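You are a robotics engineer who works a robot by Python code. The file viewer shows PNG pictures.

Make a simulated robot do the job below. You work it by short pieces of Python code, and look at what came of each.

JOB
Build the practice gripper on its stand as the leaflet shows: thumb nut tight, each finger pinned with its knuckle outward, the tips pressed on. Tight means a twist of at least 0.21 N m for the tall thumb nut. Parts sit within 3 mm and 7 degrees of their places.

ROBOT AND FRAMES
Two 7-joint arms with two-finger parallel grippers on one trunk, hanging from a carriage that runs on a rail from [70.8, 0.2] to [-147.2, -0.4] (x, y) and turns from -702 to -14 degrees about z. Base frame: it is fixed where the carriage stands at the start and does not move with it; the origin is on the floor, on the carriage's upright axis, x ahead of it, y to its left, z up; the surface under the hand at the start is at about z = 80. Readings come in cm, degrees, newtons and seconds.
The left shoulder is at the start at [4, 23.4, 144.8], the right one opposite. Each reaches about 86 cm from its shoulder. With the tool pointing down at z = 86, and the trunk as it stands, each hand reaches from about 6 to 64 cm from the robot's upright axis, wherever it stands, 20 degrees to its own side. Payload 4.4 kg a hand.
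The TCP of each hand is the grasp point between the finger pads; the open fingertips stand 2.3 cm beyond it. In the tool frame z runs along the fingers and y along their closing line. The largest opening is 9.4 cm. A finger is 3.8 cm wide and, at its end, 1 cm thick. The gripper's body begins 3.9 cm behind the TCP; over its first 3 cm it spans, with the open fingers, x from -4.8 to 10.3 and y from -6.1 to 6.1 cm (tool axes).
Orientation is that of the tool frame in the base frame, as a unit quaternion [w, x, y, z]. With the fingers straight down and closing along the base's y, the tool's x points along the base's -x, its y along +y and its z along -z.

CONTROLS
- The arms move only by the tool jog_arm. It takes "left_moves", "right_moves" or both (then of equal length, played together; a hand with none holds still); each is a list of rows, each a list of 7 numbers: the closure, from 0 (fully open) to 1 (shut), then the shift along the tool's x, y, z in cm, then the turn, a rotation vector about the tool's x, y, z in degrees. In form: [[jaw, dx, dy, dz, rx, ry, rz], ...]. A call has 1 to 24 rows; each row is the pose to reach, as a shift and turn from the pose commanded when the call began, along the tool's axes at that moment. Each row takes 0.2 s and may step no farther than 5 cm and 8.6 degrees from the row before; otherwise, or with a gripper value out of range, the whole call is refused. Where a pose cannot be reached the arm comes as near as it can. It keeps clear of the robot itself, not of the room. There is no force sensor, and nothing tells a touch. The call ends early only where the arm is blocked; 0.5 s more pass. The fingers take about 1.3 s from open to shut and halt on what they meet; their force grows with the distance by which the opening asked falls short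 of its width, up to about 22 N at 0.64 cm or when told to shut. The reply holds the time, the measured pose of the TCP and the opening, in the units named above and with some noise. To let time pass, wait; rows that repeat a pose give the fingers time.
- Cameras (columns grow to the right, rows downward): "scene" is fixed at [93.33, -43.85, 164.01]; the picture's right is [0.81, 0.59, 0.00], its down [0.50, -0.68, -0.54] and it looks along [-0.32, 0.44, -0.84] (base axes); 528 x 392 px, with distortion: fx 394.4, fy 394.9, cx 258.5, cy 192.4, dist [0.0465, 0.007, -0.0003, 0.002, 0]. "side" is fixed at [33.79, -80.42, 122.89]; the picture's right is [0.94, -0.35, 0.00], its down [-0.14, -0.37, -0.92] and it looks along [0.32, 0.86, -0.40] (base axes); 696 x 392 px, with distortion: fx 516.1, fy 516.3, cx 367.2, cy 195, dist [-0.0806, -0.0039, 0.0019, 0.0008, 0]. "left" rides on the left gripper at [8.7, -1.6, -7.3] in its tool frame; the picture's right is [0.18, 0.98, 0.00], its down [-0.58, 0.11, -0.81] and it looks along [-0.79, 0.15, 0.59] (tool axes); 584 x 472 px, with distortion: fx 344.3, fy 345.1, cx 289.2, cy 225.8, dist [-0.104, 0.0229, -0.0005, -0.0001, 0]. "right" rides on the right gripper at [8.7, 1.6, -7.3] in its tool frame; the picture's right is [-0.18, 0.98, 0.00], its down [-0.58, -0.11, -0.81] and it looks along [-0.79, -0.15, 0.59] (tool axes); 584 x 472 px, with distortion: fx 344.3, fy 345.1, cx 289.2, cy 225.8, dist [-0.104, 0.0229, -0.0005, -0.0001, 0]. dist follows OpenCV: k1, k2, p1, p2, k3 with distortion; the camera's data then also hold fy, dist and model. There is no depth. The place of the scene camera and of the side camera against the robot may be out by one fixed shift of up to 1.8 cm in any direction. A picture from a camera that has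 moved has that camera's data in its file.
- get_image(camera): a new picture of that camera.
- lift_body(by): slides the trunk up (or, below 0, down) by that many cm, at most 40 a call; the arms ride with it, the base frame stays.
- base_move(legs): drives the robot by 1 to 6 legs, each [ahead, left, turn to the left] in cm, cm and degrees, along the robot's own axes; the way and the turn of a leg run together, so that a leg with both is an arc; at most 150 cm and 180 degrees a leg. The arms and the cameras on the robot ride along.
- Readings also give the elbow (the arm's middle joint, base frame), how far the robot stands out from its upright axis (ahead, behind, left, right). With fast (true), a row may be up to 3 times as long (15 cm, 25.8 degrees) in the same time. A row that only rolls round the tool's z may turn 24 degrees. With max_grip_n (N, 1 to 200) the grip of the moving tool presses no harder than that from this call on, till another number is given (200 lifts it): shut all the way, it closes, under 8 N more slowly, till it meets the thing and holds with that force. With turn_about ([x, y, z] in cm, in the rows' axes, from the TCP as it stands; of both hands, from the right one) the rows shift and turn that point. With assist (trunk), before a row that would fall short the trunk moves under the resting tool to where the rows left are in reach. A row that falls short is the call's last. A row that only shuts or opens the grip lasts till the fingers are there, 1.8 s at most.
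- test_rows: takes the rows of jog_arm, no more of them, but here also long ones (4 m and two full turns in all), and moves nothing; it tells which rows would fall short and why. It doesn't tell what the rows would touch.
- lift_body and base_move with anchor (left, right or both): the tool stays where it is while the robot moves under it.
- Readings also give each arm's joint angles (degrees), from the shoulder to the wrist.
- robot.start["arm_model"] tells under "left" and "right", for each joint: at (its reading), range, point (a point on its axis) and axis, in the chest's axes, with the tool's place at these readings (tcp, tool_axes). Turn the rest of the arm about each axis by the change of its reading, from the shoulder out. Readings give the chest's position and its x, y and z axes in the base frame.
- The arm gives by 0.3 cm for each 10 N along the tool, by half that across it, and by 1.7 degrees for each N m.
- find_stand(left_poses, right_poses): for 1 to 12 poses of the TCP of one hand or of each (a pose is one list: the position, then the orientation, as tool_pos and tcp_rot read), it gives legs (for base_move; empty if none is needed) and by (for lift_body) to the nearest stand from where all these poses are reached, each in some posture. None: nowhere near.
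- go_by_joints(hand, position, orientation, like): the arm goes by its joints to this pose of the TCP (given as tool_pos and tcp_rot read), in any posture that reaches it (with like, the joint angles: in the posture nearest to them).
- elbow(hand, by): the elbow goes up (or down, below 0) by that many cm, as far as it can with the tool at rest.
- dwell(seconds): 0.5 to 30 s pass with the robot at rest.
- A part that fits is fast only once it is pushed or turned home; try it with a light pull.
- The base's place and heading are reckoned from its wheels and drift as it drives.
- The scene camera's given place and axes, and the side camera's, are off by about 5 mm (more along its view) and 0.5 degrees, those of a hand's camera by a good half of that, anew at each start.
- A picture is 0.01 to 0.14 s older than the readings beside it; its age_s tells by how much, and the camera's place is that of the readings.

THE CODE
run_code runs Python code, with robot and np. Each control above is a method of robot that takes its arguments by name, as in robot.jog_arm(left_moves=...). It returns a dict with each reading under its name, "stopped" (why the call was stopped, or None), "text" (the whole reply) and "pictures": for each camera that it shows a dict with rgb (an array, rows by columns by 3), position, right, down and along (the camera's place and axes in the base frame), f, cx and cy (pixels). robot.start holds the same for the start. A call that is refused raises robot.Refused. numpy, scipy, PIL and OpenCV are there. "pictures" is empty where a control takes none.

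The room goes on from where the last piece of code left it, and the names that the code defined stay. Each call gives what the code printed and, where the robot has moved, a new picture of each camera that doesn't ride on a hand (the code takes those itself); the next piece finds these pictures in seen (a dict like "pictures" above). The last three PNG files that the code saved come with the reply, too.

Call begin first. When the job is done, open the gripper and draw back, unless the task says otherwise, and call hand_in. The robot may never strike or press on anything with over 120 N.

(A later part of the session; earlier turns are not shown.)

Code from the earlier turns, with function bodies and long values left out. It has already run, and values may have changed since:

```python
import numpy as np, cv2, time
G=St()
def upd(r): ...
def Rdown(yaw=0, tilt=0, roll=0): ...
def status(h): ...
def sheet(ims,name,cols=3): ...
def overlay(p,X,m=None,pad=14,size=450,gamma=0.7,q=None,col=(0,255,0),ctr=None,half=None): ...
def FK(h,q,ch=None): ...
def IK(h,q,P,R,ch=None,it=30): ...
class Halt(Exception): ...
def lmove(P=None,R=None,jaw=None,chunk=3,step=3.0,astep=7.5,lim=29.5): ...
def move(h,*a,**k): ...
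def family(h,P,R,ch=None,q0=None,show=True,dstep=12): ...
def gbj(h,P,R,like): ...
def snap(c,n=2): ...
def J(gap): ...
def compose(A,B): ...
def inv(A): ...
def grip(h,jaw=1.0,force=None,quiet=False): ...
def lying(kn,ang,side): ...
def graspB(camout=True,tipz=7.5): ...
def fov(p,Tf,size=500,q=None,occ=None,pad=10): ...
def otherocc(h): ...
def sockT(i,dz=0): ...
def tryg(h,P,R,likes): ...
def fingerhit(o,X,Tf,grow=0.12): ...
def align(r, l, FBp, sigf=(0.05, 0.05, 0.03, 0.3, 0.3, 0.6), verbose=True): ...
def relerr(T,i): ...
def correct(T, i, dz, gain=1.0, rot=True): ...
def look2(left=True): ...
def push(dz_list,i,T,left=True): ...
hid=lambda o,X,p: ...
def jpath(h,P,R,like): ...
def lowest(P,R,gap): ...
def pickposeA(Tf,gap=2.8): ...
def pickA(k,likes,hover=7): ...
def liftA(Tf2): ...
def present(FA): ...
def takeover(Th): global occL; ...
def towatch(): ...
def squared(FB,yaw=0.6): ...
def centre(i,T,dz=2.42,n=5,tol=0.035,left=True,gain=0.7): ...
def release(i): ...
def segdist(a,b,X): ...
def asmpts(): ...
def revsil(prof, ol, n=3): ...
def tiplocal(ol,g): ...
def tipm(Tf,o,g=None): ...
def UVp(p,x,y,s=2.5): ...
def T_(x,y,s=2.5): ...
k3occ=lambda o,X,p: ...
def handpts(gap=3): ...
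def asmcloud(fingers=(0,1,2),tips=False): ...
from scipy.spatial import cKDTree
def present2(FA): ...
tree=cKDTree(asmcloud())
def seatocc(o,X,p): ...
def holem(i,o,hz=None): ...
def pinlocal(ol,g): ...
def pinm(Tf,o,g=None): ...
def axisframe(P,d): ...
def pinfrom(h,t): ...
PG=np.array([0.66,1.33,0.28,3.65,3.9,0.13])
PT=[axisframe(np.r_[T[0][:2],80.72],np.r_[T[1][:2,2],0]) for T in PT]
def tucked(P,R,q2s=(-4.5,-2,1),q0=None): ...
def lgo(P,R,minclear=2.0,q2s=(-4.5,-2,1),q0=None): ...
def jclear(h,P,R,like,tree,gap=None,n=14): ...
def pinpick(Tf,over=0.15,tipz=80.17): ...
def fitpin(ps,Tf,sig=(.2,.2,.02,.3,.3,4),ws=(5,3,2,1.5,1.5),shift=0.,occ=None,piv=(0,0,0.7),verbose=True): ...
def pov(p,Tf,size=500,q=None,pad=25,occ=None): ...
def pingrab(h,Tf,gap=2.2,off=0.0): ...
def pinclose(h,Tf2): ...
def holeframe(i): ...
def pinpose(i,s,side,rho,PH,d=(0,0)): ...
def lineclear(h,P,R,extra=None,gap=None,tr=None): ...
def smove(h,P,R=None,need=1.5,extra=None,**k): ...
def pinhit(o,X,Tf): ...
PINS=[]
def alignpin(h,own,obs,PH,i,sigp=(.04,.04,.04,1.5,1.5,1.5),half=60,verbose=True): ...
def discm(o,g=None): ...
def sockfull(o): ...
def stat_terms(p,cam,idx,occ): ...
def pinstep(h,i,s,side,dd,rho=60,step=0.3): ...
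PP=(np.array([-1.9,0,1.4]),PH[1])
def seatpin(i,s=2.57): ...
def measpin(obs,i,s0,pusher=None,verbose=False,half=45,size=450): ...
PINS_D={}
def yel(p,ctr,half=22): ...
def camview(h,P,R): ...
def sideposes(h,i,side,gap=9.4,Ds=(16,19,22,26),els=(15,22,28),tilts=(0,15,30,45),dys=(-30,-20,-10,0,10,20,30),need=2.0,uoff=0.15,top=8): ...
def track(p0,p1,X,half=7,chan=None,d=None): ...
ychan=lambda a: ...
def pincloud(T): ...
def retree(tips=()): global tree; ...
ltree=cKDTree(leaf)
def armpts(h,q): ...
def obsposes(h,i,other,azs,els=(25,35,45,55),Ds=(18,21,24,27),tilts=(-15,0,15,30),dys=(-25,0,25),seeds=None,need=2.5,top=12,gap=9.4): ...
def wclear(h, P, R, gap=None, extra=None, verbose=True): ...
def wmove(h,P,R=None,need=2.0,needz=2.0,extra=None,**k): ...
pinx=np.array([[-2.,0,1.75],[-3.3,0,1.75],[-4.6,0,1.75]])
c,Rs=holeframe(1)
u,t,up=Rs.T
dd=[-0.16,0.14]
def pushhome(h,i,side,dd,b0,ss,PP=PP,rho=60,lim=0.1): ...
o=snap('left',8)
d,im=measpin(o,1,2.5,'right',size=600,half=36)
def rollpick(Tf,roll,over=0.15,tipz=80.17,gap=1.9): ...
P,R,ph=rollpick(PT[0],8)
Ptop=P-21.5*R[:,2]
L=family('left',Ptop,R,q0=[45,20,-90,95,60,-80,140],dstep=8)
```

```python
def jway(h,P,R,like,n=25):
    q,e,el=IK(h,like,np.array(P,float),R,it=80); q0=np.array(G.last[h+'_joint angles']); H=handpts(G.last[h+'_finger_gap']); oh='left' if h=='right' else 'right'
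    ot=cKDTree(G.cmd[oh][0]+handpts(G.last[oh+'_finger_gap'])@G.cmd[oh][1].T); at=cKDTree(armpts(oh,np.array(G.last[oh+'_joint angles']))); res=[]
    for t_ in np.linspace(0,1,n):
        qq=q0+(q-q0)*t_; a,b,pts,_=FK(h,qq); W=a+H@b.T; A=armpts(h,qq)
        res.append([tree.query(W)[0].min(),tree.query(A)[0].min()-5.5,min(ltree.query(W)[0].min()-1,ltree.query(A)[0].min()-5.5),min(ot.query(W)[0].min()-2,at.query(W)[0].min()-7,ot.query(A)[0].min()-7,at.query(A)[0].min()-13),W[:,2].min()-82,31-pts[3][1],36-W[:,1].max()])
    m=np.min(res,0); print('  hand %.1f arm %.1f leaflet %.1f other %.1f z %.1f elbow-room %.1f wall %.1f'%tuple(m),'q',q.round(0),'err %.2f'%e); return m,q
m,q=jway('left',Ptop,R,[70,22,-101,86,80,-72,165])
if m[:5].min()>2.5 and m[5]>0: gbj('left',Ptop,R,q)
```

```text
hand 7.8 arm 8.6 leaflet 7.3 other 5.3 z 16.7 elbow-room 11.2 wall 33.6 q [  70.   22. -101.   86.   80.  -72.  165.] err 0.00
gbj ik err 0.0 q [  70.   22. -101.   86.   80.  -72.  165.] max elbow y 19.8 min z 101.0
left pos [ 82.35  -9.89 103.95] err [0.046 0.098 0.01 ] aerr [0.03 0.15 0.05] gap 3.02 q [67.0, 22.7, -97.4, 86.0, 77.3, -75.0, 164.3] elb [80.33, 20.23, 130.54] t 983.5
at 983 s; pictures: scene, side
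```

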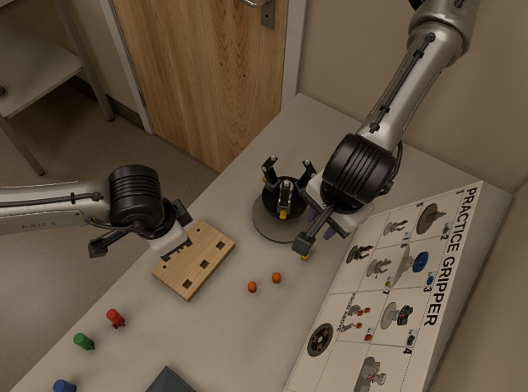

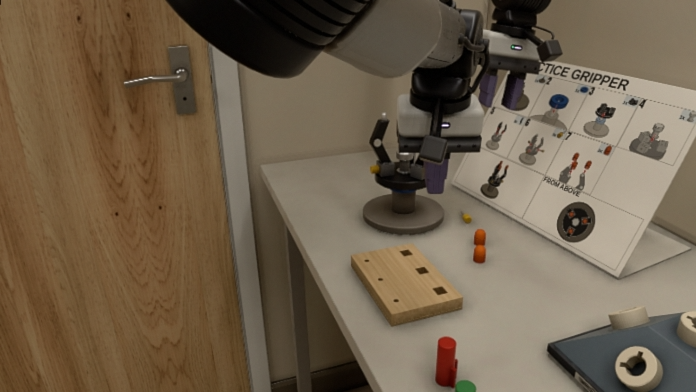

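```python
grip('right',0,quiet=True)
wmove('right',[64,-27,96],Rdown(62,15,0))
wmove('left',P-12*R[:,2],R)
wmove('left',P-6*R[:,2],R,need=1.5,step=2)
upd(robot.dwell(seconds=0.5)); p1=snap('left',4); w=snap('right',3)
Tf,x=fitpin([p1],PT[0],sig=(.2,.2,.02,.3,.3,1.5),ws=(4,3,2,1.5,1.5))
print(Tf[0],np.degrees(np.arctan2(Tf[1][1,2],Tf[1][0,2])))
sheet([pov(p1,Tf),overlay(w,np.zeros((1,3))+[0,0,500],size=700,ctr=[76,-8,88],half=130,gamma=0.7)],'p1_a',2)
```

```text
hand 18.0 arm 19.5 leaflet 23.4 other 11.5 z 11.3 ik -0.00 q [ 37.  43. -79. 106.  50. -62. -18.]
right pos [ 64.15 -27.03  96.05] err [ 0.15 -0.03  0.05] aerr [0.22 0.23 0.13] gap 9.35 q [36.8, 42.8, -79.3, 106.5, 50.3, -61.9, -18.5] elb [38.81, -51.31, 121.55] t 986.6
  hand 4.6 arm 6.5 leaflet 8.3 other 8.6 z 9.9 ik -0.00 q [  59.   18. -100.   75.   73.  -67.  160.]
left pos [81.03 -9.83 94.68] err [ 0.022 -0.107  0.147] aerr [ 0.02  0.15 -0.02] gap 3.02 q [59.9, 18.4, -101.1, 75.5, 73.6, -66.9, 160.8] elb [78.18, 18.13, 125.8] t 988.2
  hand 3.2 arm 3.6 leaflet 6.0 other 8.1 z 4.0 ik -0.00 q [  55.   15. -102.   66.   72.  -62.  157.]
left pos [80.04 -9.49 88.55] err [-0.15   0.066 -0.041] aerr [ 0.02  0.15 -0.02] gap 3.02 q [54.0, 14.8, -101.2, 65.6, 71.6, -62.2, 156.4] elb [76.01, 16.47, 122.62] t 989.2
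n [48] mad 0.213
pin [ 0.174 -0.069  0.    -0.017  0.003  0.406] sd [0.01 0.02 0.02 0.28 0.3  0.39] shifts [0. 0. 0.]
[79.429 -8.7   80.72 ] 78.8761230315268
at 990 s; pictures: scene, side, p1_a.png
```

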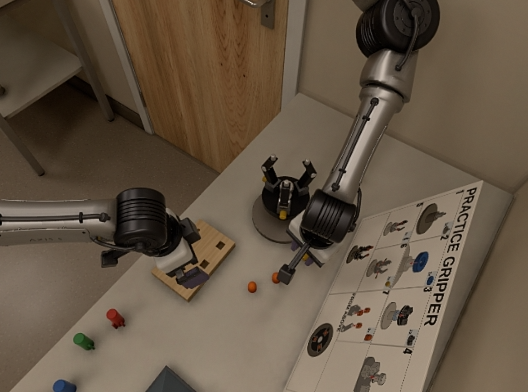

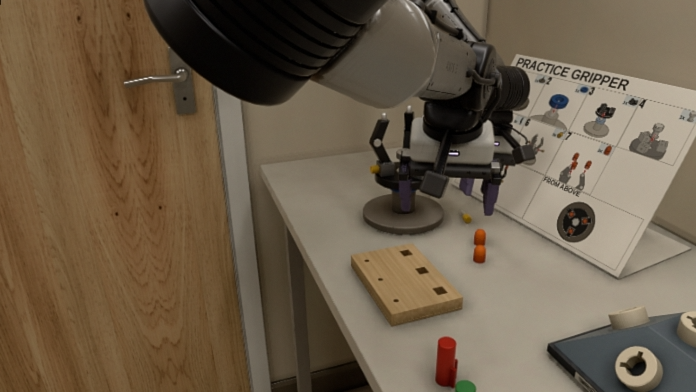

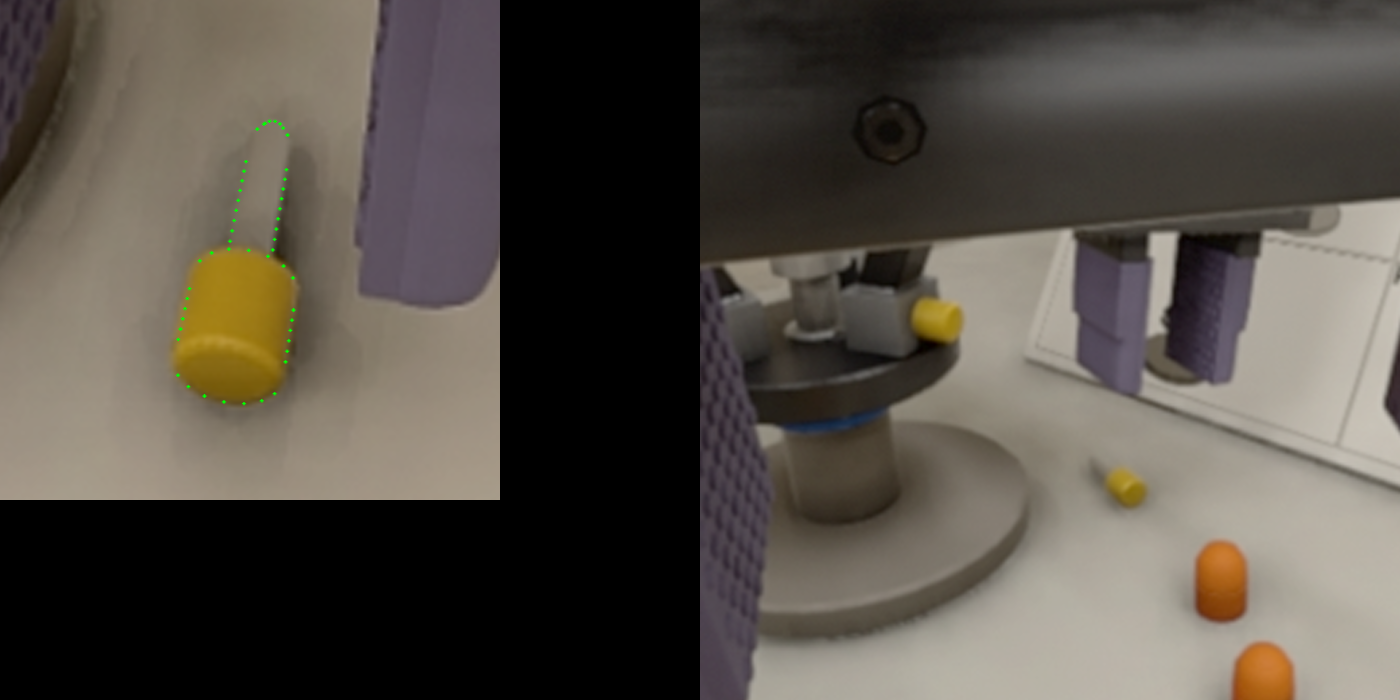

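```python
grip('left',J(2.0),quiet=True)
P,R,ph=rollpick(Tf,7,tipz=80.13); print(ph)
wmove('left',P-2.5*R[:,2],R,need=1.5,needz=-2,step=1.2)
upd(robot.dwell(seconds=0.5)); p2=snap('left',4); w=snap('right',3)
Tf2,x=fitpin([p2],Tf,sig=(.1,.1,.02,.3,.3,.7),ws=(3,2,1.5,1.5))
sheet([pov(p2,Tf2),overlay(w,np.zeros((1,3))+[0,0,500],size=700,ctr=[76,-8,88],half=130,gamma=0.7)],'p1_b',2)
```

```text
[-0.72   0.     1.884]
  hand 2.4 arm 2.8 leaflet 4.7 other 8.0 z 0.5 ik -0.00 q [  51.   12. -102.   59.   70.  -58.  154.]
left pos [79.84 -9.58 85.  ] err [ 0.026 -0.071 -0.071] aerr [ 0.03 -0.08 -0.18] gap 2.05 q [51.2, 11.7, -102.5, 58.4, 70.9, -58.0, 154.5] elb [74.35, 14.84, 121.06] t 992.0
n [37] mad 0.289
pin [-0.068  0.057  0.004  0.084 -0.016  0.152] sd [0.01 0.02 0.02 0.29 0.3  0.39] shifts [0. 0. 0.]
at 992 s; pictures: scene, side, p1_b.png
```

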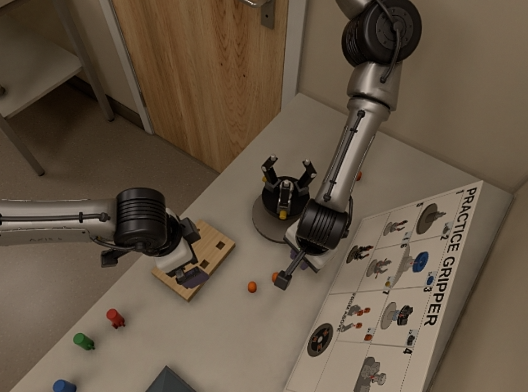

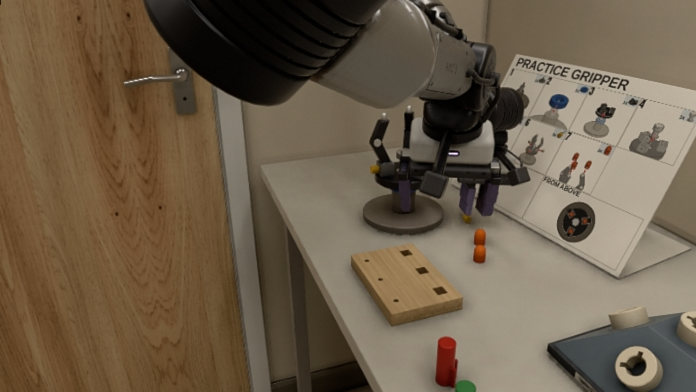

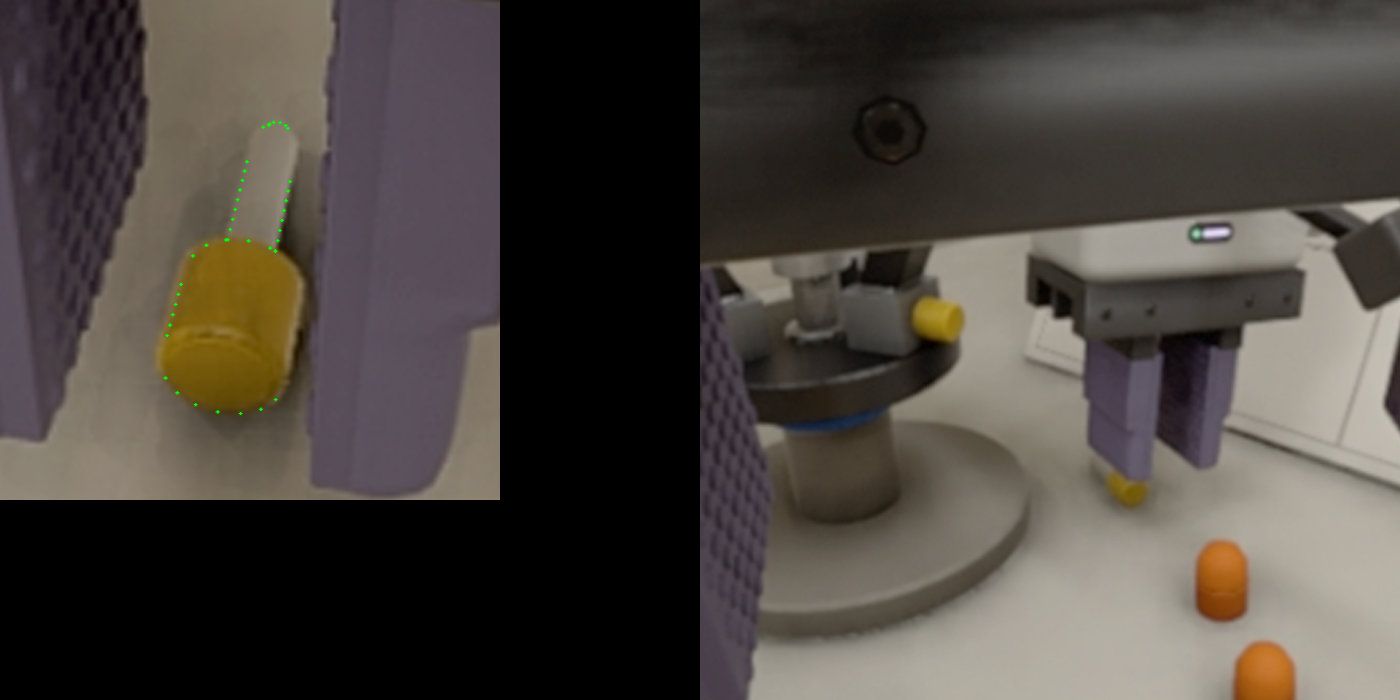

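```python
P,R,ph=rollpick(Tf2,7,tipz=80.13)
m=wclear('left',P,R)
if m[0]<1.5 or m[1]<1.8: raise Halt('clear')
lmove(P,R,step=0.6); upd(robot.dwell(seconds=0.5)); p3=snap('left',4); w=snap('right',3)
Tf3,x=fitpin([p3],Tf2,sig=(.1,.1,.08,.3,.3,.7),ws=(3,2,1.5,1.5))
print(compose(inv(p3['cmd']),Tf3)[0])
sheet([pov(p3,Tf3),overlay(w,np.zeros((1,3))+[0,0,500],size=700,ctr=[77,-8,85],half=90,gamma=0.7)],'p1_c',2)
```

```text
hand 2.0 arm 2.5 leaflet 3.7 other 8.0 z -1.9 ik -0.00 q [  49.    9. -102.   52.   71.  -56.  152.]
left pos [79.55 -9.34 82.48] err [ 0.099  0.053 -0.11 ] aerr [ 0.14 -0.01 -0.01] gap 2.05 q [48.6, 9.2, -101.9, 51.9, 71.1, -55.9, 151.0] elb [72.9, 13.74, 119.4] t 993.9
n [36] mad 0.224
pin [-0.033 -0.015  0.046  0.143 -0.027  0.315] sd [0.01 0.06 0.04 0.26 0.3  0.37] shifts [0. 0. 0.]
[-0.699  0.031  1.84 ]
at 994 s; pictures: scene, side, p1_c.png
```

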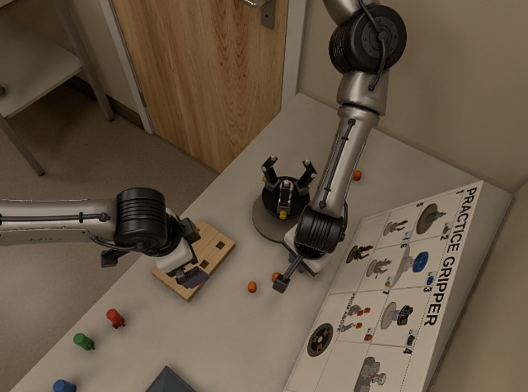

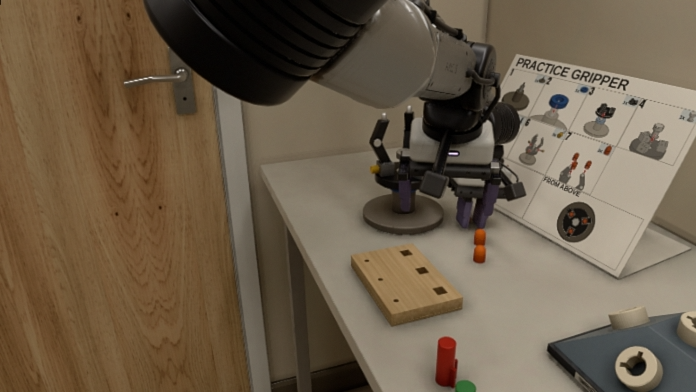

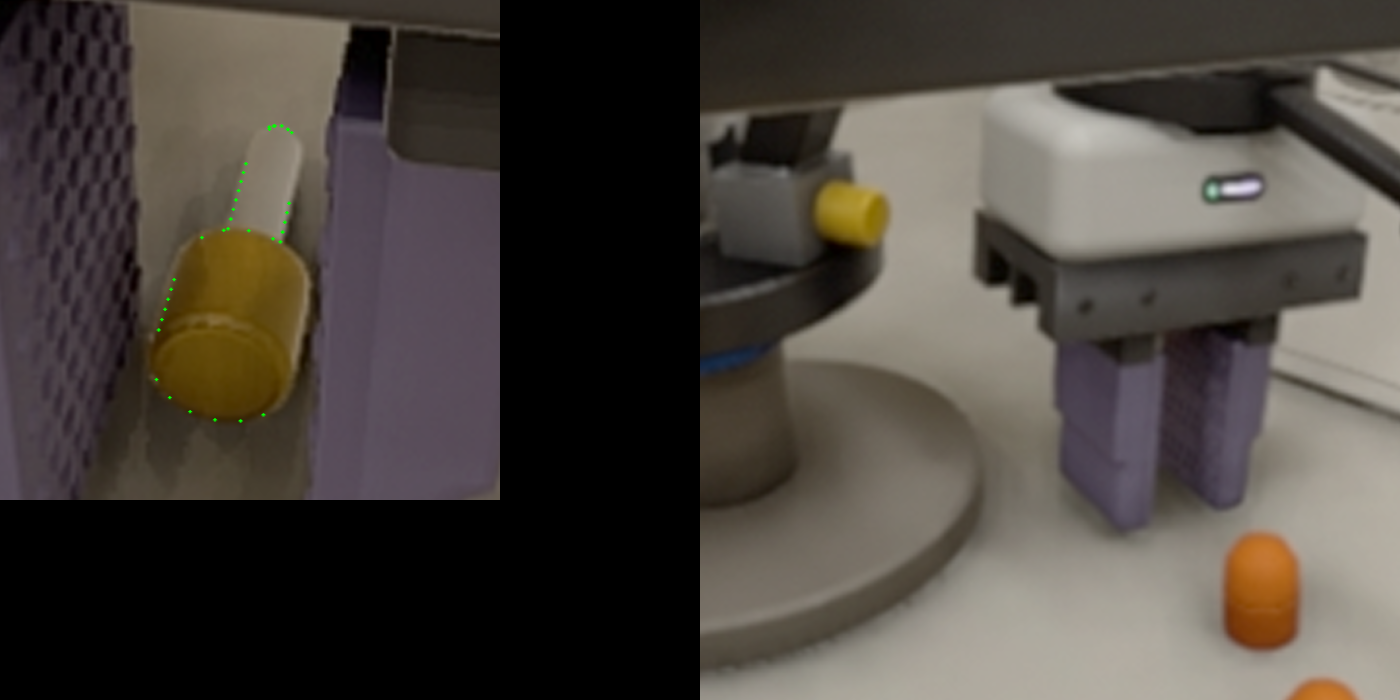

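```python
grip('left',1,6); g=grip('left',1,200)
if not 1.15<g<1.45: raise Halt('odd grip')
PH=(np.array([-0.71,0,1.85]),np.array([[0,0,-1.],[0,-1,0],[-1,0,0]]))
lmove(P-1*R[:,2],R,step=0.4)
wmove('left',P-6*R[:,2],R,need=1.5,needz=-2,step=1.5,extra=pinx)
wmove('left',P-21.5*R[:,2],R,extra=pinx)
for s in(-3,0,2.0):
    P_,R_=pinpose(2,s,-1,60,PH); print(s,P_.round(1),'hand clear %.1f'%tree.query(P_+handpts(1.3)@R_.T)[0].min())
P_,R_=pinpose(2,0,-1,60,PH)
for q0 in ([-20,5,0,100,0,-20,0],[-20,5,0,100,100,-20,-100],[-20,5,0,100,-100,-20,100]):
    L=family('left',P_,R_,q0=q0,dstep=10); print()
```

```text
grip left gap 1.32
grip left gap 1.27
left pos [79.66 -9.38 83.56] err [ 0.089  0.036 -0.022] aerr [ 0.03 -0.08 -0.33] gap 1.27 q [49.4, 10.4, -101.8, 55.0, 70.4, -57.0, 152.6] elb [73.32, 14.29, 119.89] t 998.1
  hand 2.2 arm 2.8 leaflet 4.6 other 8.0 z 0.3 ik -0.00 q [  54.   15. -101.   66.   70.  -62.  158.]
left pos [80.1  -9.56 88.44] err [-0.069 -0.028 -0.105] aerr [ 0.04 -0.08 -0.17] gap 1.27 q [54.0, 14.7, -101.7, 65.7, 70.3, -61.4, 157.8] elb [76.18, 16.59, 122.62] t 999.4
  hand 3.0 arm 4.0 leaflet 6.7 other 8.3 z 5.5 ik -0.00 q [ 67.  23. -98.  87.  76. -75. 166.]
left pos [ 81.91  -9.87 103.97] err [-0.113  0.022  0.041] aerr [ 0.04 -0.08 -0.17] gap 1.27 q [67.3, 23.1, -98.0, 87.7, 75.9, -74.5, 166.4] elb [80.7, 20.56, 130.86] t 1001.4
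-3 [75.   9.6 90.9] hand clear 3.5
0 [73.4  7.  90.9] hand clear 2.2
2.0 [72.3  5.4 90.9] hand clear 0.4
    [  56.   32. -143.  102.  -36.  -79.   47.] [ 76.3  29.  124.4]
    [  29.   46. -103.  102.  -48.  -60.   25.] [ 66.9  39.3 119.9]
    [ -1.  42. -60. 102. -52. -41.   4.] [ 54.9  42.1 115.4]
    [-20.  26. -28. 102. -39. -22. -31.] [ 42.6  38.  111.7]
    [-25.  13. -13. 102.  -6. -15. -76.] [ 36.8  32.6 110.5]
    [ -27.    2.   -2.  102.   29.  -18. -122.] [ 33.2  26.6 110. ]
    [ -24.  -19.   18.  102.   51.  -35. -164.] [ 31.1  14.1 111. ]
    [ -24.  -19.   18.  102.   51.  -35. -164.] [ 31.1  14.1 111. ]

    [  56.   32. -143.  102.  -36.  -79.   47.] [ 76.4  28.9 124.5]
    [  29.   46. -103.  102.  -48.  -60.   25.] [ 66.9  39.2 119.9]
    [ -1.  42. -60. 102. -52. -41.   4.] [ 54.9  42.1 115.4]
    [-20.  26. -28. 102. -39. -22. -31.] [ 42.6  38.1 111.8]
    [-25.  14. -14. 102.  -6. -15. -76.] [ 36.8  32.6 110.5]
    [ -27.    2.   -2.  102.   29.  -18. -122.] [ 33.2  26.7 110.1]
    [ -24.  -19.   18.  102.   51.  -35. -164.] [ 31.1  14.2 111. ]
    [ -24.  -19.   18.  102.   51.  -35. -164.] [ 31.1  14.2 111. ]

    [ -26.    7.   -7.  102. -164.   16.   75.] [ 34.5  29.2 110.1]
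    [ -26.    5.   -5.  102. -158.   17.   68.] [ 33.9  28.1 110.1]
    [ -27.    3.   -3.  102. -152.   18.   60.] [ 33.3  26.9 110.1]
    [ -27.    0.   -0.  102. -147.   19.   52.] [ 32.8  25.5 110. ]
    [ -27.   -3.    2.  102. -142.   21.   45.] [ 32.2  23.9 110.1]
    [ -26.   -6.    5.  102. -138.   24.   37.] [ 31.7  22.1 110.1]
    [ -26.  -10.    9.  102. -134.   26.   30.] [ 31.3  19.9 110.3]
    [ -25.  -14.   13.  102. -131.   30.   24.] [ 31.1  17.4 110.5]
    [ -24.  -18.   17.  102. -130.   34.   17.] [ 31.1  14.7 110.9]
    [ -22.  -22.   22.  102. -129.   38.   11.] [ 31.4  12.  111.4]
    [ -22.  -22.   22.  102. -129.   38.   11.] [ 31.4  12.  111.4]
at 1001 s; pictures: scene, side
```

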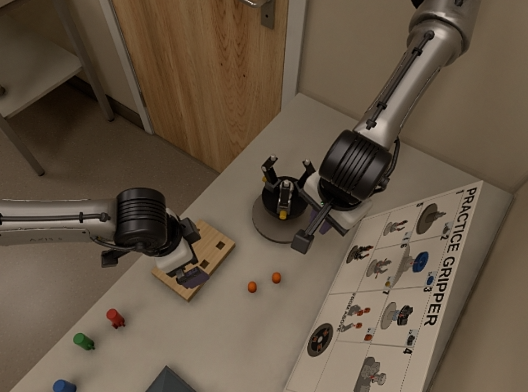

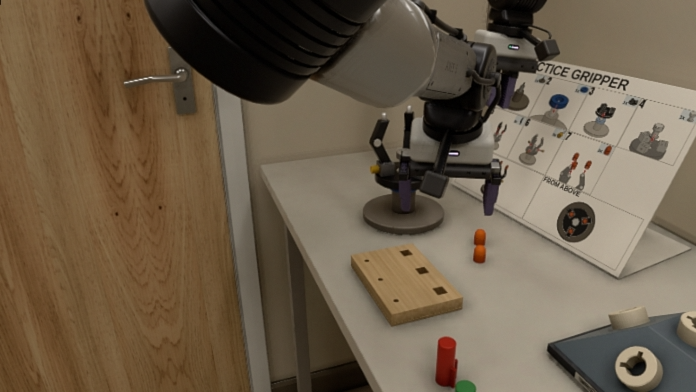

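```python
def lj(P,R,q0=None,q2s=(-3.5,-1.5,1),need=2.0):
    lks=tucked(P,R,q2s,q0); m,q=jway('left',P,R,lks[0])
    if m[:5].min()<need or m[5]<0: raise Halt('clearance')
    tryg('left',np.array(P,float),R,lks)
Pm=np.array([80,8,101.5]); Rm=Rdown(-122.8)
lj(Pm,Rm,q0=[0,-1,0,105,0,-108,-105])
P_,R_=pinpose(2,-2.5,-1,60,PH); P_=P_+[0.5,1.0,2.5]
lks=tucked(P_,R_,(-3.5,-1.5,1),[-27,0,0,102,33,-19,-128]); print([l.round(0) for l in lks]); jway('left',P_,R_,lks[0])
```

```text
hand 7.1 arm 9.3 leaflet 10.6 other 4.8 z 17.2 elbow-room 10.5 wall 17.6 q [   3.   -4.    3.  110.   -4. -113. -107.] err 0.00
gbj ik err 0.0 q [   3.   -4.    3.  110.   -4. -113. -107.] max elbow y 20.5 min z 101.5
left pos [ 79.91   8.04 101.4 ] err [-0.09  0.04 -0.1 ] aerr [ 0.01 -0.26  0.03] gap 1.27 q [3.1, -1.3, 0.8, 110.3, -1.6, -113.0, -103.8] elb [50.52, 18.01, 107.85] t 1007.3
[array([ -26.,   -3.,    8.,  107.,   42.,  -29., -139.]), array([ -26.,   -1.,    6.,  107.,   40.,  -27., -135.]), array([ -27.,    1.,    4.,  107.,   38.,  -25., -130.])]
  hand 1.3 arm 2.8 leaflet 8.9 other 25.5 z 8.8 elbow-room 7.2 wall 11.9 q [ -26.   -3.    8.  107.   42.  -29. -139.] err 0.00
at 1007 s; pictures: scene, side
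```

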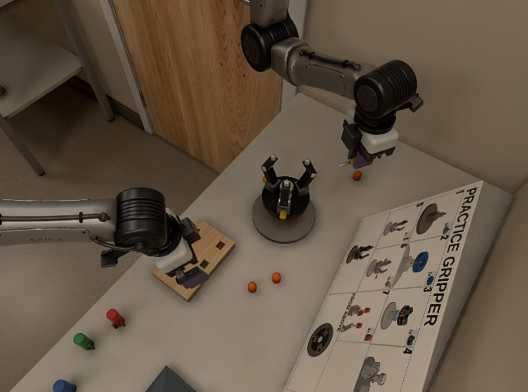

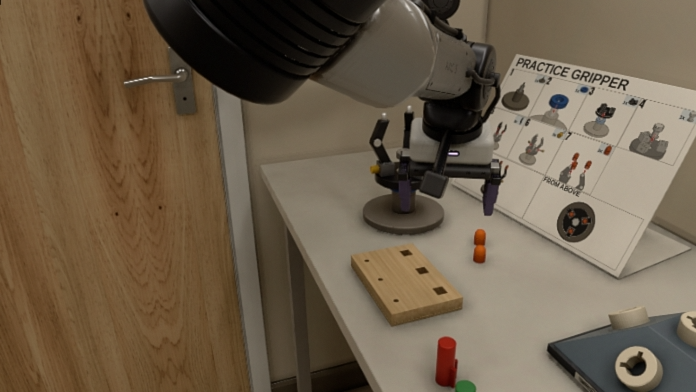

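```python
Pa,Ra=pinpose(2,-6,-1,30,PH); Pa=Pa+[0,1,4]; print(Pa)
lj(Pa,Ra,q0=[-15,-1,3,110,15,-65,-120],need=3)
Pb,Rb=pinpose(2,-3.5,-1,60,PH); Pb=Pb+[0,0,0.8]
lj(Pb,Rb,q0=[-27,0,0,102,33,-19,-128],need=2.5)
P_,R_=pinpose(2,-1.5,-1,60,PH); wmove('left',P_,R_,step=1)
oth=[]
for s in(0,2.0,-1.5):
    P,R=pinpose(2,s,-1,60,PH); q,e,el=IK('left',G.last['left_joint angles'],P,R,it=80); oth.append((P,R,q)); print(q.round(0),el.round(0))
cand=obsposes('right',2,oth,azs=(-35,-25,-15,-5),Ds=(21,24,27),els=(25,35,45),seeds=[[60,20,-100,80,60,-70,-100],[40,10,-60,80,40,-90,-130]],top=30)
```

```text
[77.179 12.719 95.602]
  hand 6.1 arm 7.1 leaflet 10.0 other 28.1 z 10.8 elbow-room 9.0 wall 10.5 q [ -17.   -3.   11.  115.   13.  -71. -115.] err 0.00
gbj ik err 0.0 q [ -17.   -3.   11.  115.   13.  -71. -115.] max elbow y 22.0 min z 95.6
left pos [77.27 12.71 95.71] err [ 0.091 -0.009  0.108] aerr [-0.17  0.13 -0.13] gap 1.27 q [-16.3, -4.3, 12.1, 115.1, 12.5, -71.3, -116.7] elb [37.71, 21.26, 108.17] t 1009.0
  hand 3.3 arm 5.0 leaflet 10.2 other 28.9 z 7.1 elbow-room 7.8 wall 10.5 q [ -25.   -4.    9.  103.   46.  -27. -144.] err 0.00
gbj ik err 0.0 q [ -25.   -4.    9.  103.   46.  -27. -144.] max elbow y 23.2 min z 91.7
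left pos [75.19 10.05 91.77] err [-0.067  0.067  0.045] aerr [-0.06 -0.26  0.04] gap 1.27 q [-25.7, -0.9, 5.9, 103.5, 43.1, -24.7, -138.1] elb [33.29, 25.27, 109.95] t 1010.6
  hand 3.1 arm 4.3 leaflet 10.9 other 27.3 z 6.3 ik -0.00 q [ -26.   -3.    4.  102.   42.  -23. -139.]
left pos [74.19  8.34 91.02] err [0.016 0.038 0.095] aerr [ 0.   -0.04  0.05] gap 1.27 q [-26.0, -2.5, 4.3, 102.3, 41.5, -22.7, -138.5] elb [32.5, 24.23, 109.84] t 1012.2
[ -27.   -4.    4.  102.   40.  -22. -139.] [ 32.  23. 110.]
[ -27.   -7.    3.  103.   38.  -22. -140.] [ 31.  22. 110.]
[ -26.   -2.    4.  102.   42.  -23. -139.] [ 33.  24. 110.]
0 21 25 -35 145 15 2.8 5.8 [80.6 -1.3 94. ] [  53.  -14.  -93.   42.   75.  -72. -108.] [ 60. -22. 123.]
1 21 35 -35 145 0 2.6 4.0 [80.4 -1.1 94.7] [ 54. -11. -98.  55.  60. -71. -91.] [ 60. -24. 123.]
2 21 35 -25 155 0 2.7 4.2 [80.9  0.3 94.7] [  54.  -14.  -99.   51.   61.  -70. -102.] [ 61. -22. 124.]
3 21 35 -25 155 15 2.8 5.8 [79.5  1.  97.2] [  55.  -14.  -95.   49.   76.  -77. -110.] [ 61. -22. 124.]
4 24 25 -35 145 30 2.6 8.7 [82.1 -2.3 98.1] [  56.  -18.  -88.   27.   90.  -82. -122.] [ 62. -19. 126.]
5 24 25 -35 170 30 4.2 8.3 [79.5 -6.4 98.1] [  58.  -13.  -95.   38.   89.  -89. -138.] [ 62. -23. 126.]
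6 24 35 -35 145 0 4.3 6.8 [82.5 -2.6 96.5] [ 56. -10. -97.  54.  62. -71. -94.] [ 61. -24. 124.]
7 24 35 -35 145 15 3.4 8.3 [81.1 -1.6 98.9] [  57.  -10.  -92.   52.   76.  -77. -102.] [ 62. -25. 125.]
8 24 35 -35 170 0 3.7 4.7 [80.3 -5.6 96.5] [  58.   -4. -101.   65.   64.  -70. -114.] [ 61. -29. 125.]
9 24 35 -35 170 15 4.1 6.6 [78.7 -5.4 98.9] [  60.   -5.  -97.   61.   78.  -80. -122.] [ 62. -28. 126.]
10 24 35 -25 155 0 4.1 7.1 [83.1 -0.7 96.5] [  56.  -14.  -98.   49.   64.  -70. -105.] [ 62. -22. 125.]
11 24 35 -25 155 15 4.3 8.7 [81.7 -0.  98.9] [  57.  -15.  -93.   45.   78.  -78. -113.] [ 62. -22. 126.]
12 24 35 -25 -180 0 4.2 5.8 [81.5 -4.1 96.5] [  59.   -7. -102.   59.   66.  -69. -126.] [ 62. -27. 125.]
13 24 35 -25 -180 15 4.4 7.6 [79.9 -4.1 98.9] [  60.  -10.  -99.   54.   79.  -81. -133.] [ 62. -25. 126.]
14 24 35 -15 165 0 3.4 7.3 [83.5  1.2 96.5] [  56.  -18.  -99.   44.   65.  -69. -116.] [ 62. -19. 125.]
15 24 35 -15 165 15 3.5 8.9 [81.9  1.7 98.9] [  58.  -20.  -95.   38.   78.  -79. -125.] [ 62. -18. 126.]
16 24 35 -15 -170 0 3.6 6.9 [82.5 -2.4 96.5] [  59.  -11. -103.   54.   68.  -68. -138.] [ 62. -24. 126.]
17 24 35 -15 -170 15 4.3 8.5 [80.9 -2.7 98.9] [  60.  -14. -100.   47.   79.  -82. -144.] [ 63. -22. 127.]
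18 24 35 -5 175 0 3.1 6.9 [83.5  3.2 96.5] [  56.  -22. -100.   39.   67.  -69. -127.] [ 61. -17. 126.]
19 24 35 -5 -160 0 2.9 7.1 [83.2 -0.5 96.5] [  59.  -15. -103.   48.   69.  -68. -149.] [ 62. -22. 126.]
20 24 35 -5 -160 15 4.0 8.7 [81.7 -1.1 98.9] [  60.  -19. -102.   40.   78.  -82. -156.] [ 63. -19. 127.]
21 24 45 -35 145 0 3.0 6.7 [80.2 -1.  99.7] [ 58.  -8. -96.  65.  61. -76. -87.] [ 62. -26. 125.]
22 24 45 -35 170 -15 2.6 3.5 [80.2 -4.5 97.7] [  59.   -2. -105.   75.   47.  -68.  -99.] [ 61. -30. 125.]
23 24 45 -35 170 0 3.4 5.3 [78.1 -4.1 99.7] [  60.   -2. -101.   74.   63.  -74. -107.] [ 61. -30. 126.]
24 24 45 -35 170 15 2.9 7.5 [ 76.5  -3.8 102.1] [  61.   -3.  -97.   71.   78.  -82. -114.] [ 62. -30. 127.]
25 24 45 -25 155 0 4.2 6.8 [80.7  0.4 99.7] [ 59. -11. -98.  62.  63. -75. -97.] [ 62. -24. 126.]
26 24 45 -25 155 15 3.5 8.9 [ 79.2   1.1 102.1] [  59.  -11.  -93.   59.   77.  -81. -104.] [ 62. -24. 126.]
27 24 45 -25 -180 -15 3.7 4.4 [81.3 -3.  97.7] [  60.   -4. -105.   72.   49.  -64. -110.] [ 61. -29. 126.]
28 24 45 -25 -180 0 4.0 6.1 [79.1 -3.  99.7] [  61.   -5. -102.   71.   65.  -73. -118.] [ 62. -29. 127.]
29 24 45 -25 -180 15 3.0 8.2 [ 77.5  -3.  102.1] [  62.   -6.  -98.   66.   79.  -83. -125.] [ 63. -28. 127.]
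at 1012 s; pictures: scene, side
```

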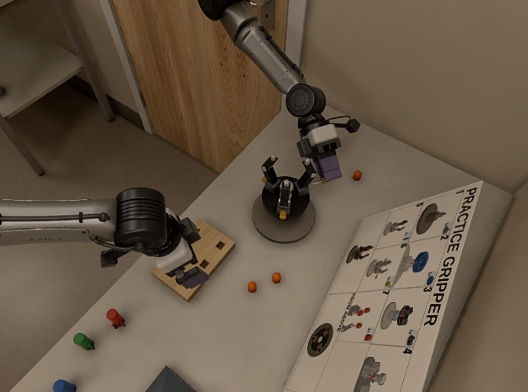

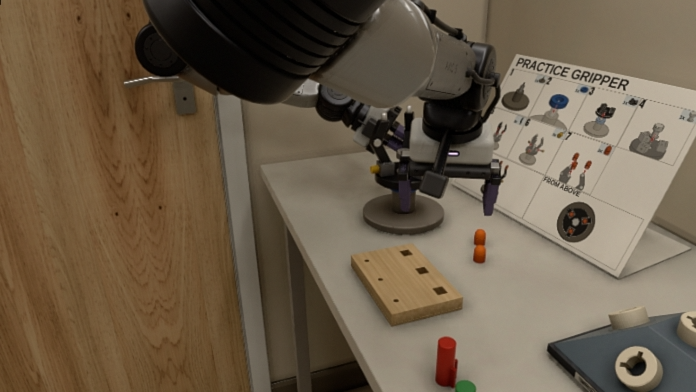

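```python
a=cand[10]
wmove('right',[75,-20,100],Rdown(110,0))
wmove('right',[82.5,-10,99],Rdown(150,0))
wmove('right',a[11],a[10])
dd=[0,0]; c,Rs=holeframe(2); u,t,up=Rs.T
P,R=pinpose(2,-0.7,-1,60,PH,dd); wmove('left',P,R,need=1.0,step=0.5); upd(robot.dwell(seconds=0.5))
own=snap('left',3); ob=snap('right',6)
tip,ax,x,ims=alignpin('left',own,ob,PH,2,sigp=(.1,.1,.1,1.5,1.5,1.5))
sheet(ims+[overlay(ob,np.zeros((1,3))+[0,0,500],size=600,ctr=c+u*1.5,half=48,gamma=0.6)],'p1_d',3)
```

```text
hand 11.0 arm 12.1 leaflet 14.9 other 20.7 z 11.6 ik -0.00 q [ 56.  21. -90.  91.  57. -78. -57.]
right pos [ 74.96 -20.04 100.02] err [-0.04 -0.04  0.02] aerr [0.04 0.25 0.36] gap 9.35 q [55.3, 21.3, -89.8, 90.7, 57.2, -78.7, -57.8] elb [53.97, -43.32, 124.32] t 1014.1
  hand 7.5 arm 8.8 leaflet 7.3 other 11.6 z 14.7 ik -0.00 q [  59.    1.  -95.   66.   63.  -74. -100.]
right pos [ 82.58 -10.03  99.02] err [ 0.08 -0.03  0.02] aerr [-0.11  0.03 -0.02] gap 9.35 q [59.6, 0.8, -95.1, 66.6, 63.4, -73.9, -99.4] elb [60.66, -31.95, 125.66] t 1015.8
  hand 5.6 arm 7.1 leaflet 4.1 other 5.6 z 12.2 ik -0.00 q [  56.  -14.  -97.   49.   63.  -71. -106.]
right pos [83.2  -0.69 96.37] err [ 0.061  0.017 -0.084] aerr [ 0.36  0.04 -0.07] gap 9.35 q [55.6, -14.2, -96.0, 48.8, 62.1, -71.0, -105.8] elb [61.54, -21.83, 124.47] t 1017.1
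  hand 2.8 arm 3.9 leaflet 11.4 other 5.7 z 6.3 ik -0.00 q [ -26.   -3.    4.  102.   41.  -22. -139.]
left pos [73.7   7.6  90.86] err [-0.041 -0.029 -0.065] aerr [ 0.   -0.04  0.05] gap 1.27 q [-26.3, -3.4, 3.9, 102.5, 40.5, -22.5, -138.4] elb [32.38, 23.47, 110.07] t 1017.7
n [2, 0, 24, 10, 61, 0, 20, 38] mad 0.332
depth -0.77 tip t -0.055 up -0.185 axis t 0.2 up 0.6 hand [ 0.08  0.08 -0.07] inhand [ 0.01 -0.06 -0.15 -0.53  0.34 -0.14] obs [ 0.24 -0.01 -0.04]
at 1018 s; pictures: scene, side, p1_d.png
```

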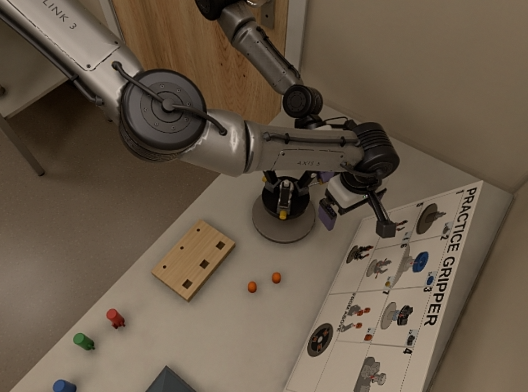

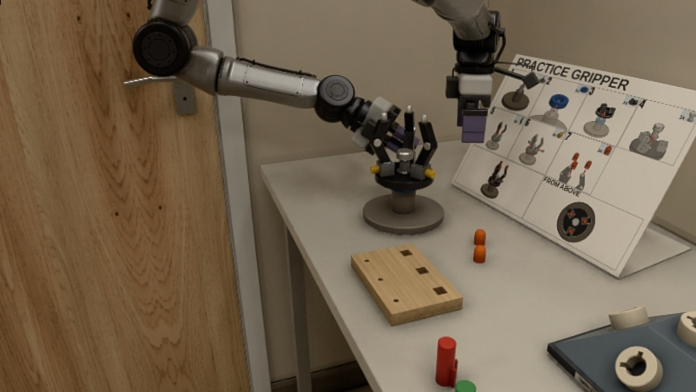

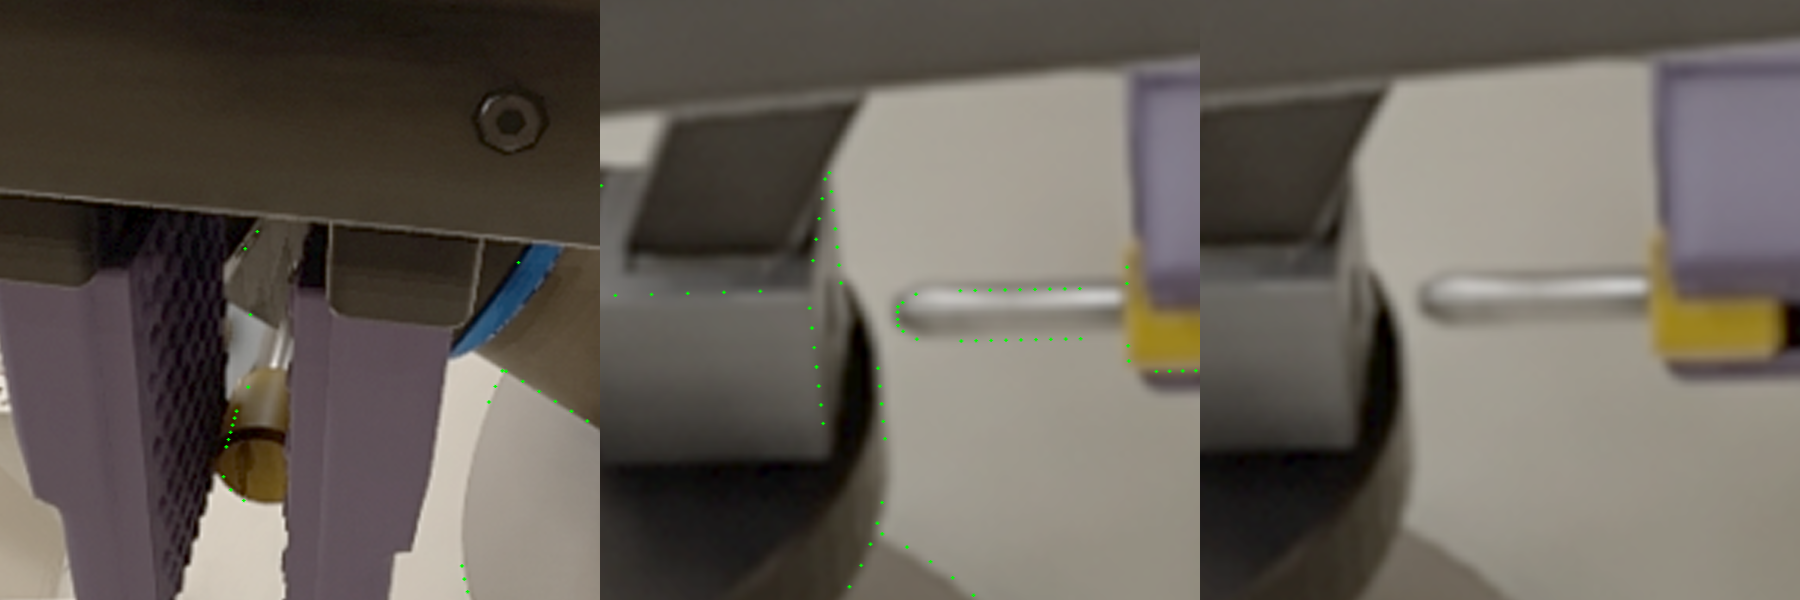

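```python
tip,ax,x,ims=alignpin('left',own,ob,PH,2,sigp=(.03,.03,.03,1.0,1.0,1.0))
dd=[0.03,0.14]
ims=[]
for s in (-0.9,-0.3,0.05):
    tip,ax,x,im=pinstep('left',2,s,-1,dd); ims.append(im)
status('left')
sheet(ims,'p1_e',3)
```

```text
n [2, 0, 24, 5, 61, 0, 20, 38] mad 0.36
depth -0.76 tip t -0.051 up -0.131 axis t -0.0 up -0.1 hand [ 0.09  0.04 -0.11] inhand [-0.02 -0.01 -0.02  0.07 -0.05  0.07] obs [ 0.24 -0.01 -0.04]
asked -0.90 depth -0.93 tip t 0.005 up 0.027 axis t 0.1 up 0.2 hand [ 0.06  0.03 -0.1 ] inhand [-0.02 -0.02 -0.03 -0.16  0.1  -0.04] obs [ 0.23 -0.   -0.03]
asked -0.30 depth -0.37 tip t -0.013 up 0.030 axis t -0.6 up -0.4 hand [ 0.07  0.07 -0.06] inhand [-0.02 -0.01 -0.03  0.35 -0.23  0.61] obs [ 0.24 -0.01 -0.02]
asked 0.05 depth 0.03 tip t -0.033 up 0.009 axis t -0.6 up -0.1 hand [ 0.05  0.02 -0.09] inhand [-0.01 -0.01 -0.04  0.1  -0.06  0.59] obs [ 0.24 -0.01 -0.02]
left pos [73.33  7.02 91.1 ] err [0.02  0.005 0.035] aerr [ 0.   -0.04  0.05] gap 1.27 q [-26.7, -4.3, 3.6, 103.0, 39.4, -22.4, -138.2] elb [31.78, 23.1, 110.08] t 1021.8
at 1022 s; pictures: scene, side, p1_e.png
```

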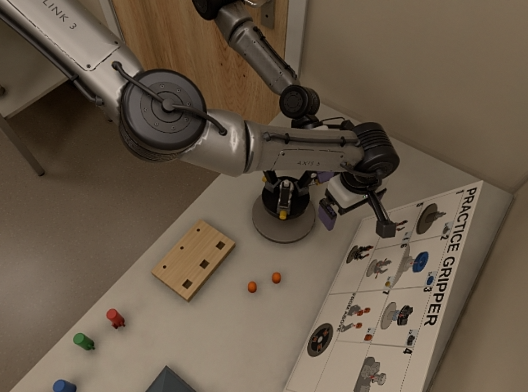

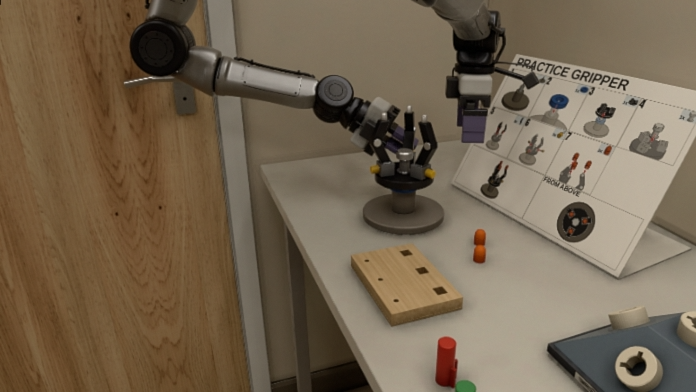

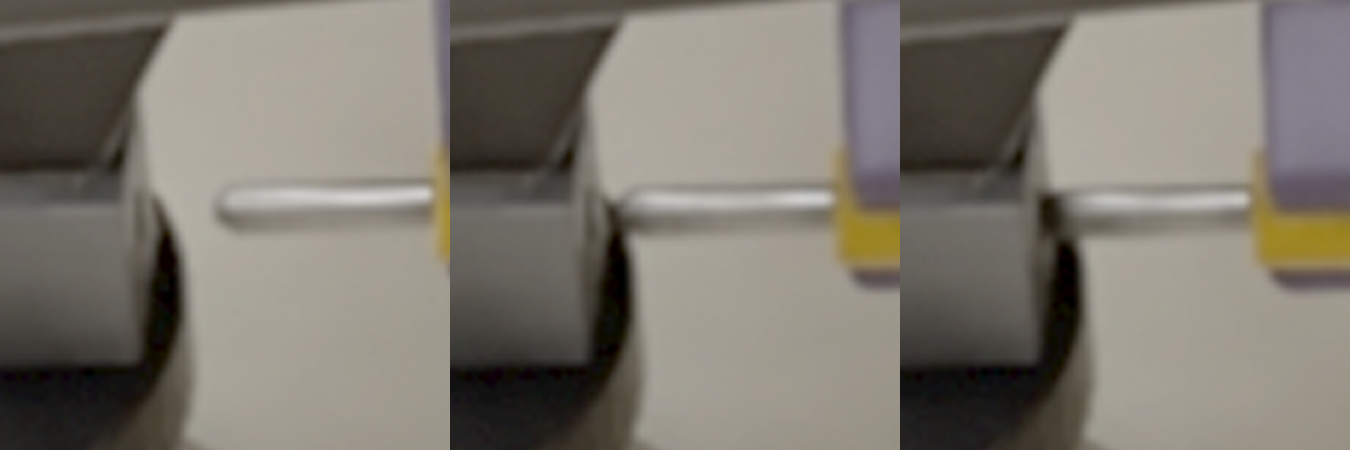

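```python
dd=[0.04,0.12]
ims=[]
for s in (0.35,0.7,1.15,1.6,2.05):
    tip,ax,x,im=pinstep('left',2,s,-1,dd,step=0.2); ims.append(im)
    if -tip[0]<s-0.2: print('lag'); break
status('left')
sheet(ims,'p1_f',3)
```

```text
asked 0.35 depth 0.30 tip t -0.034 up 0.045 axis t -0.1 up 0.4 hand [ 0.1   0.02 -0.07] inhand [-0.02 -0.01 -0.03 -0.3   0.2   0.16] obs [ 0.24 -0.01 -0.03]
asked 0.70 depth 0.65 tip t 0.004 up -0.012 axis t -0.9 up -0.9 hand [ 0.04  0.07 -0.07] inhand [-0.03 -0.02 -0.02  0.78 -0.5   0.91] obs [ 0.25 -0.01 -0.03]
asked 1.15 depth 1.13 tip t -0.008 up 0.024 axis t -0.5 up -0.3 hand [ 0.05  0.02 -0.06] inhand [-0.02 -0.02 -0.02  0.24 -0.15  0.52] obs [ 0.25 -0.02 -0.02]
asked 1.60 depth 1.59 tip t -0.008 up -0.035 axis t -0.3 up -0.5 hand [ 0.05  0.02 -0.08] inhand [-0.02 -0.02 -0.05  0.42 -0.27  0.37] obs [ 0.25 -0.01 -0.  ]
asked 2.05 depth 2.07 tip t 0.075 up 0.006 axis t 0.4 up 0.1 hand [-0.    0.03 -0.1 ] inhand [-0.02 -0.04 -0.02 -0.08  0.05 -0.33] obs [ 0.25 -0.02 -0.02]
left pos [72.19  5.47 90.96] err [-0.03   0.132 -0.085] aerr [-0.05  0.04  0.  ] gap 1.27 q [-27.4, -7.3, 3.1, 103.2, 38.0, -22.1, -139.9] elb [31.03, 21.42, 110.46] t 1028.7
at 1029 s; pictures: scene, side, p1_f.png
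```

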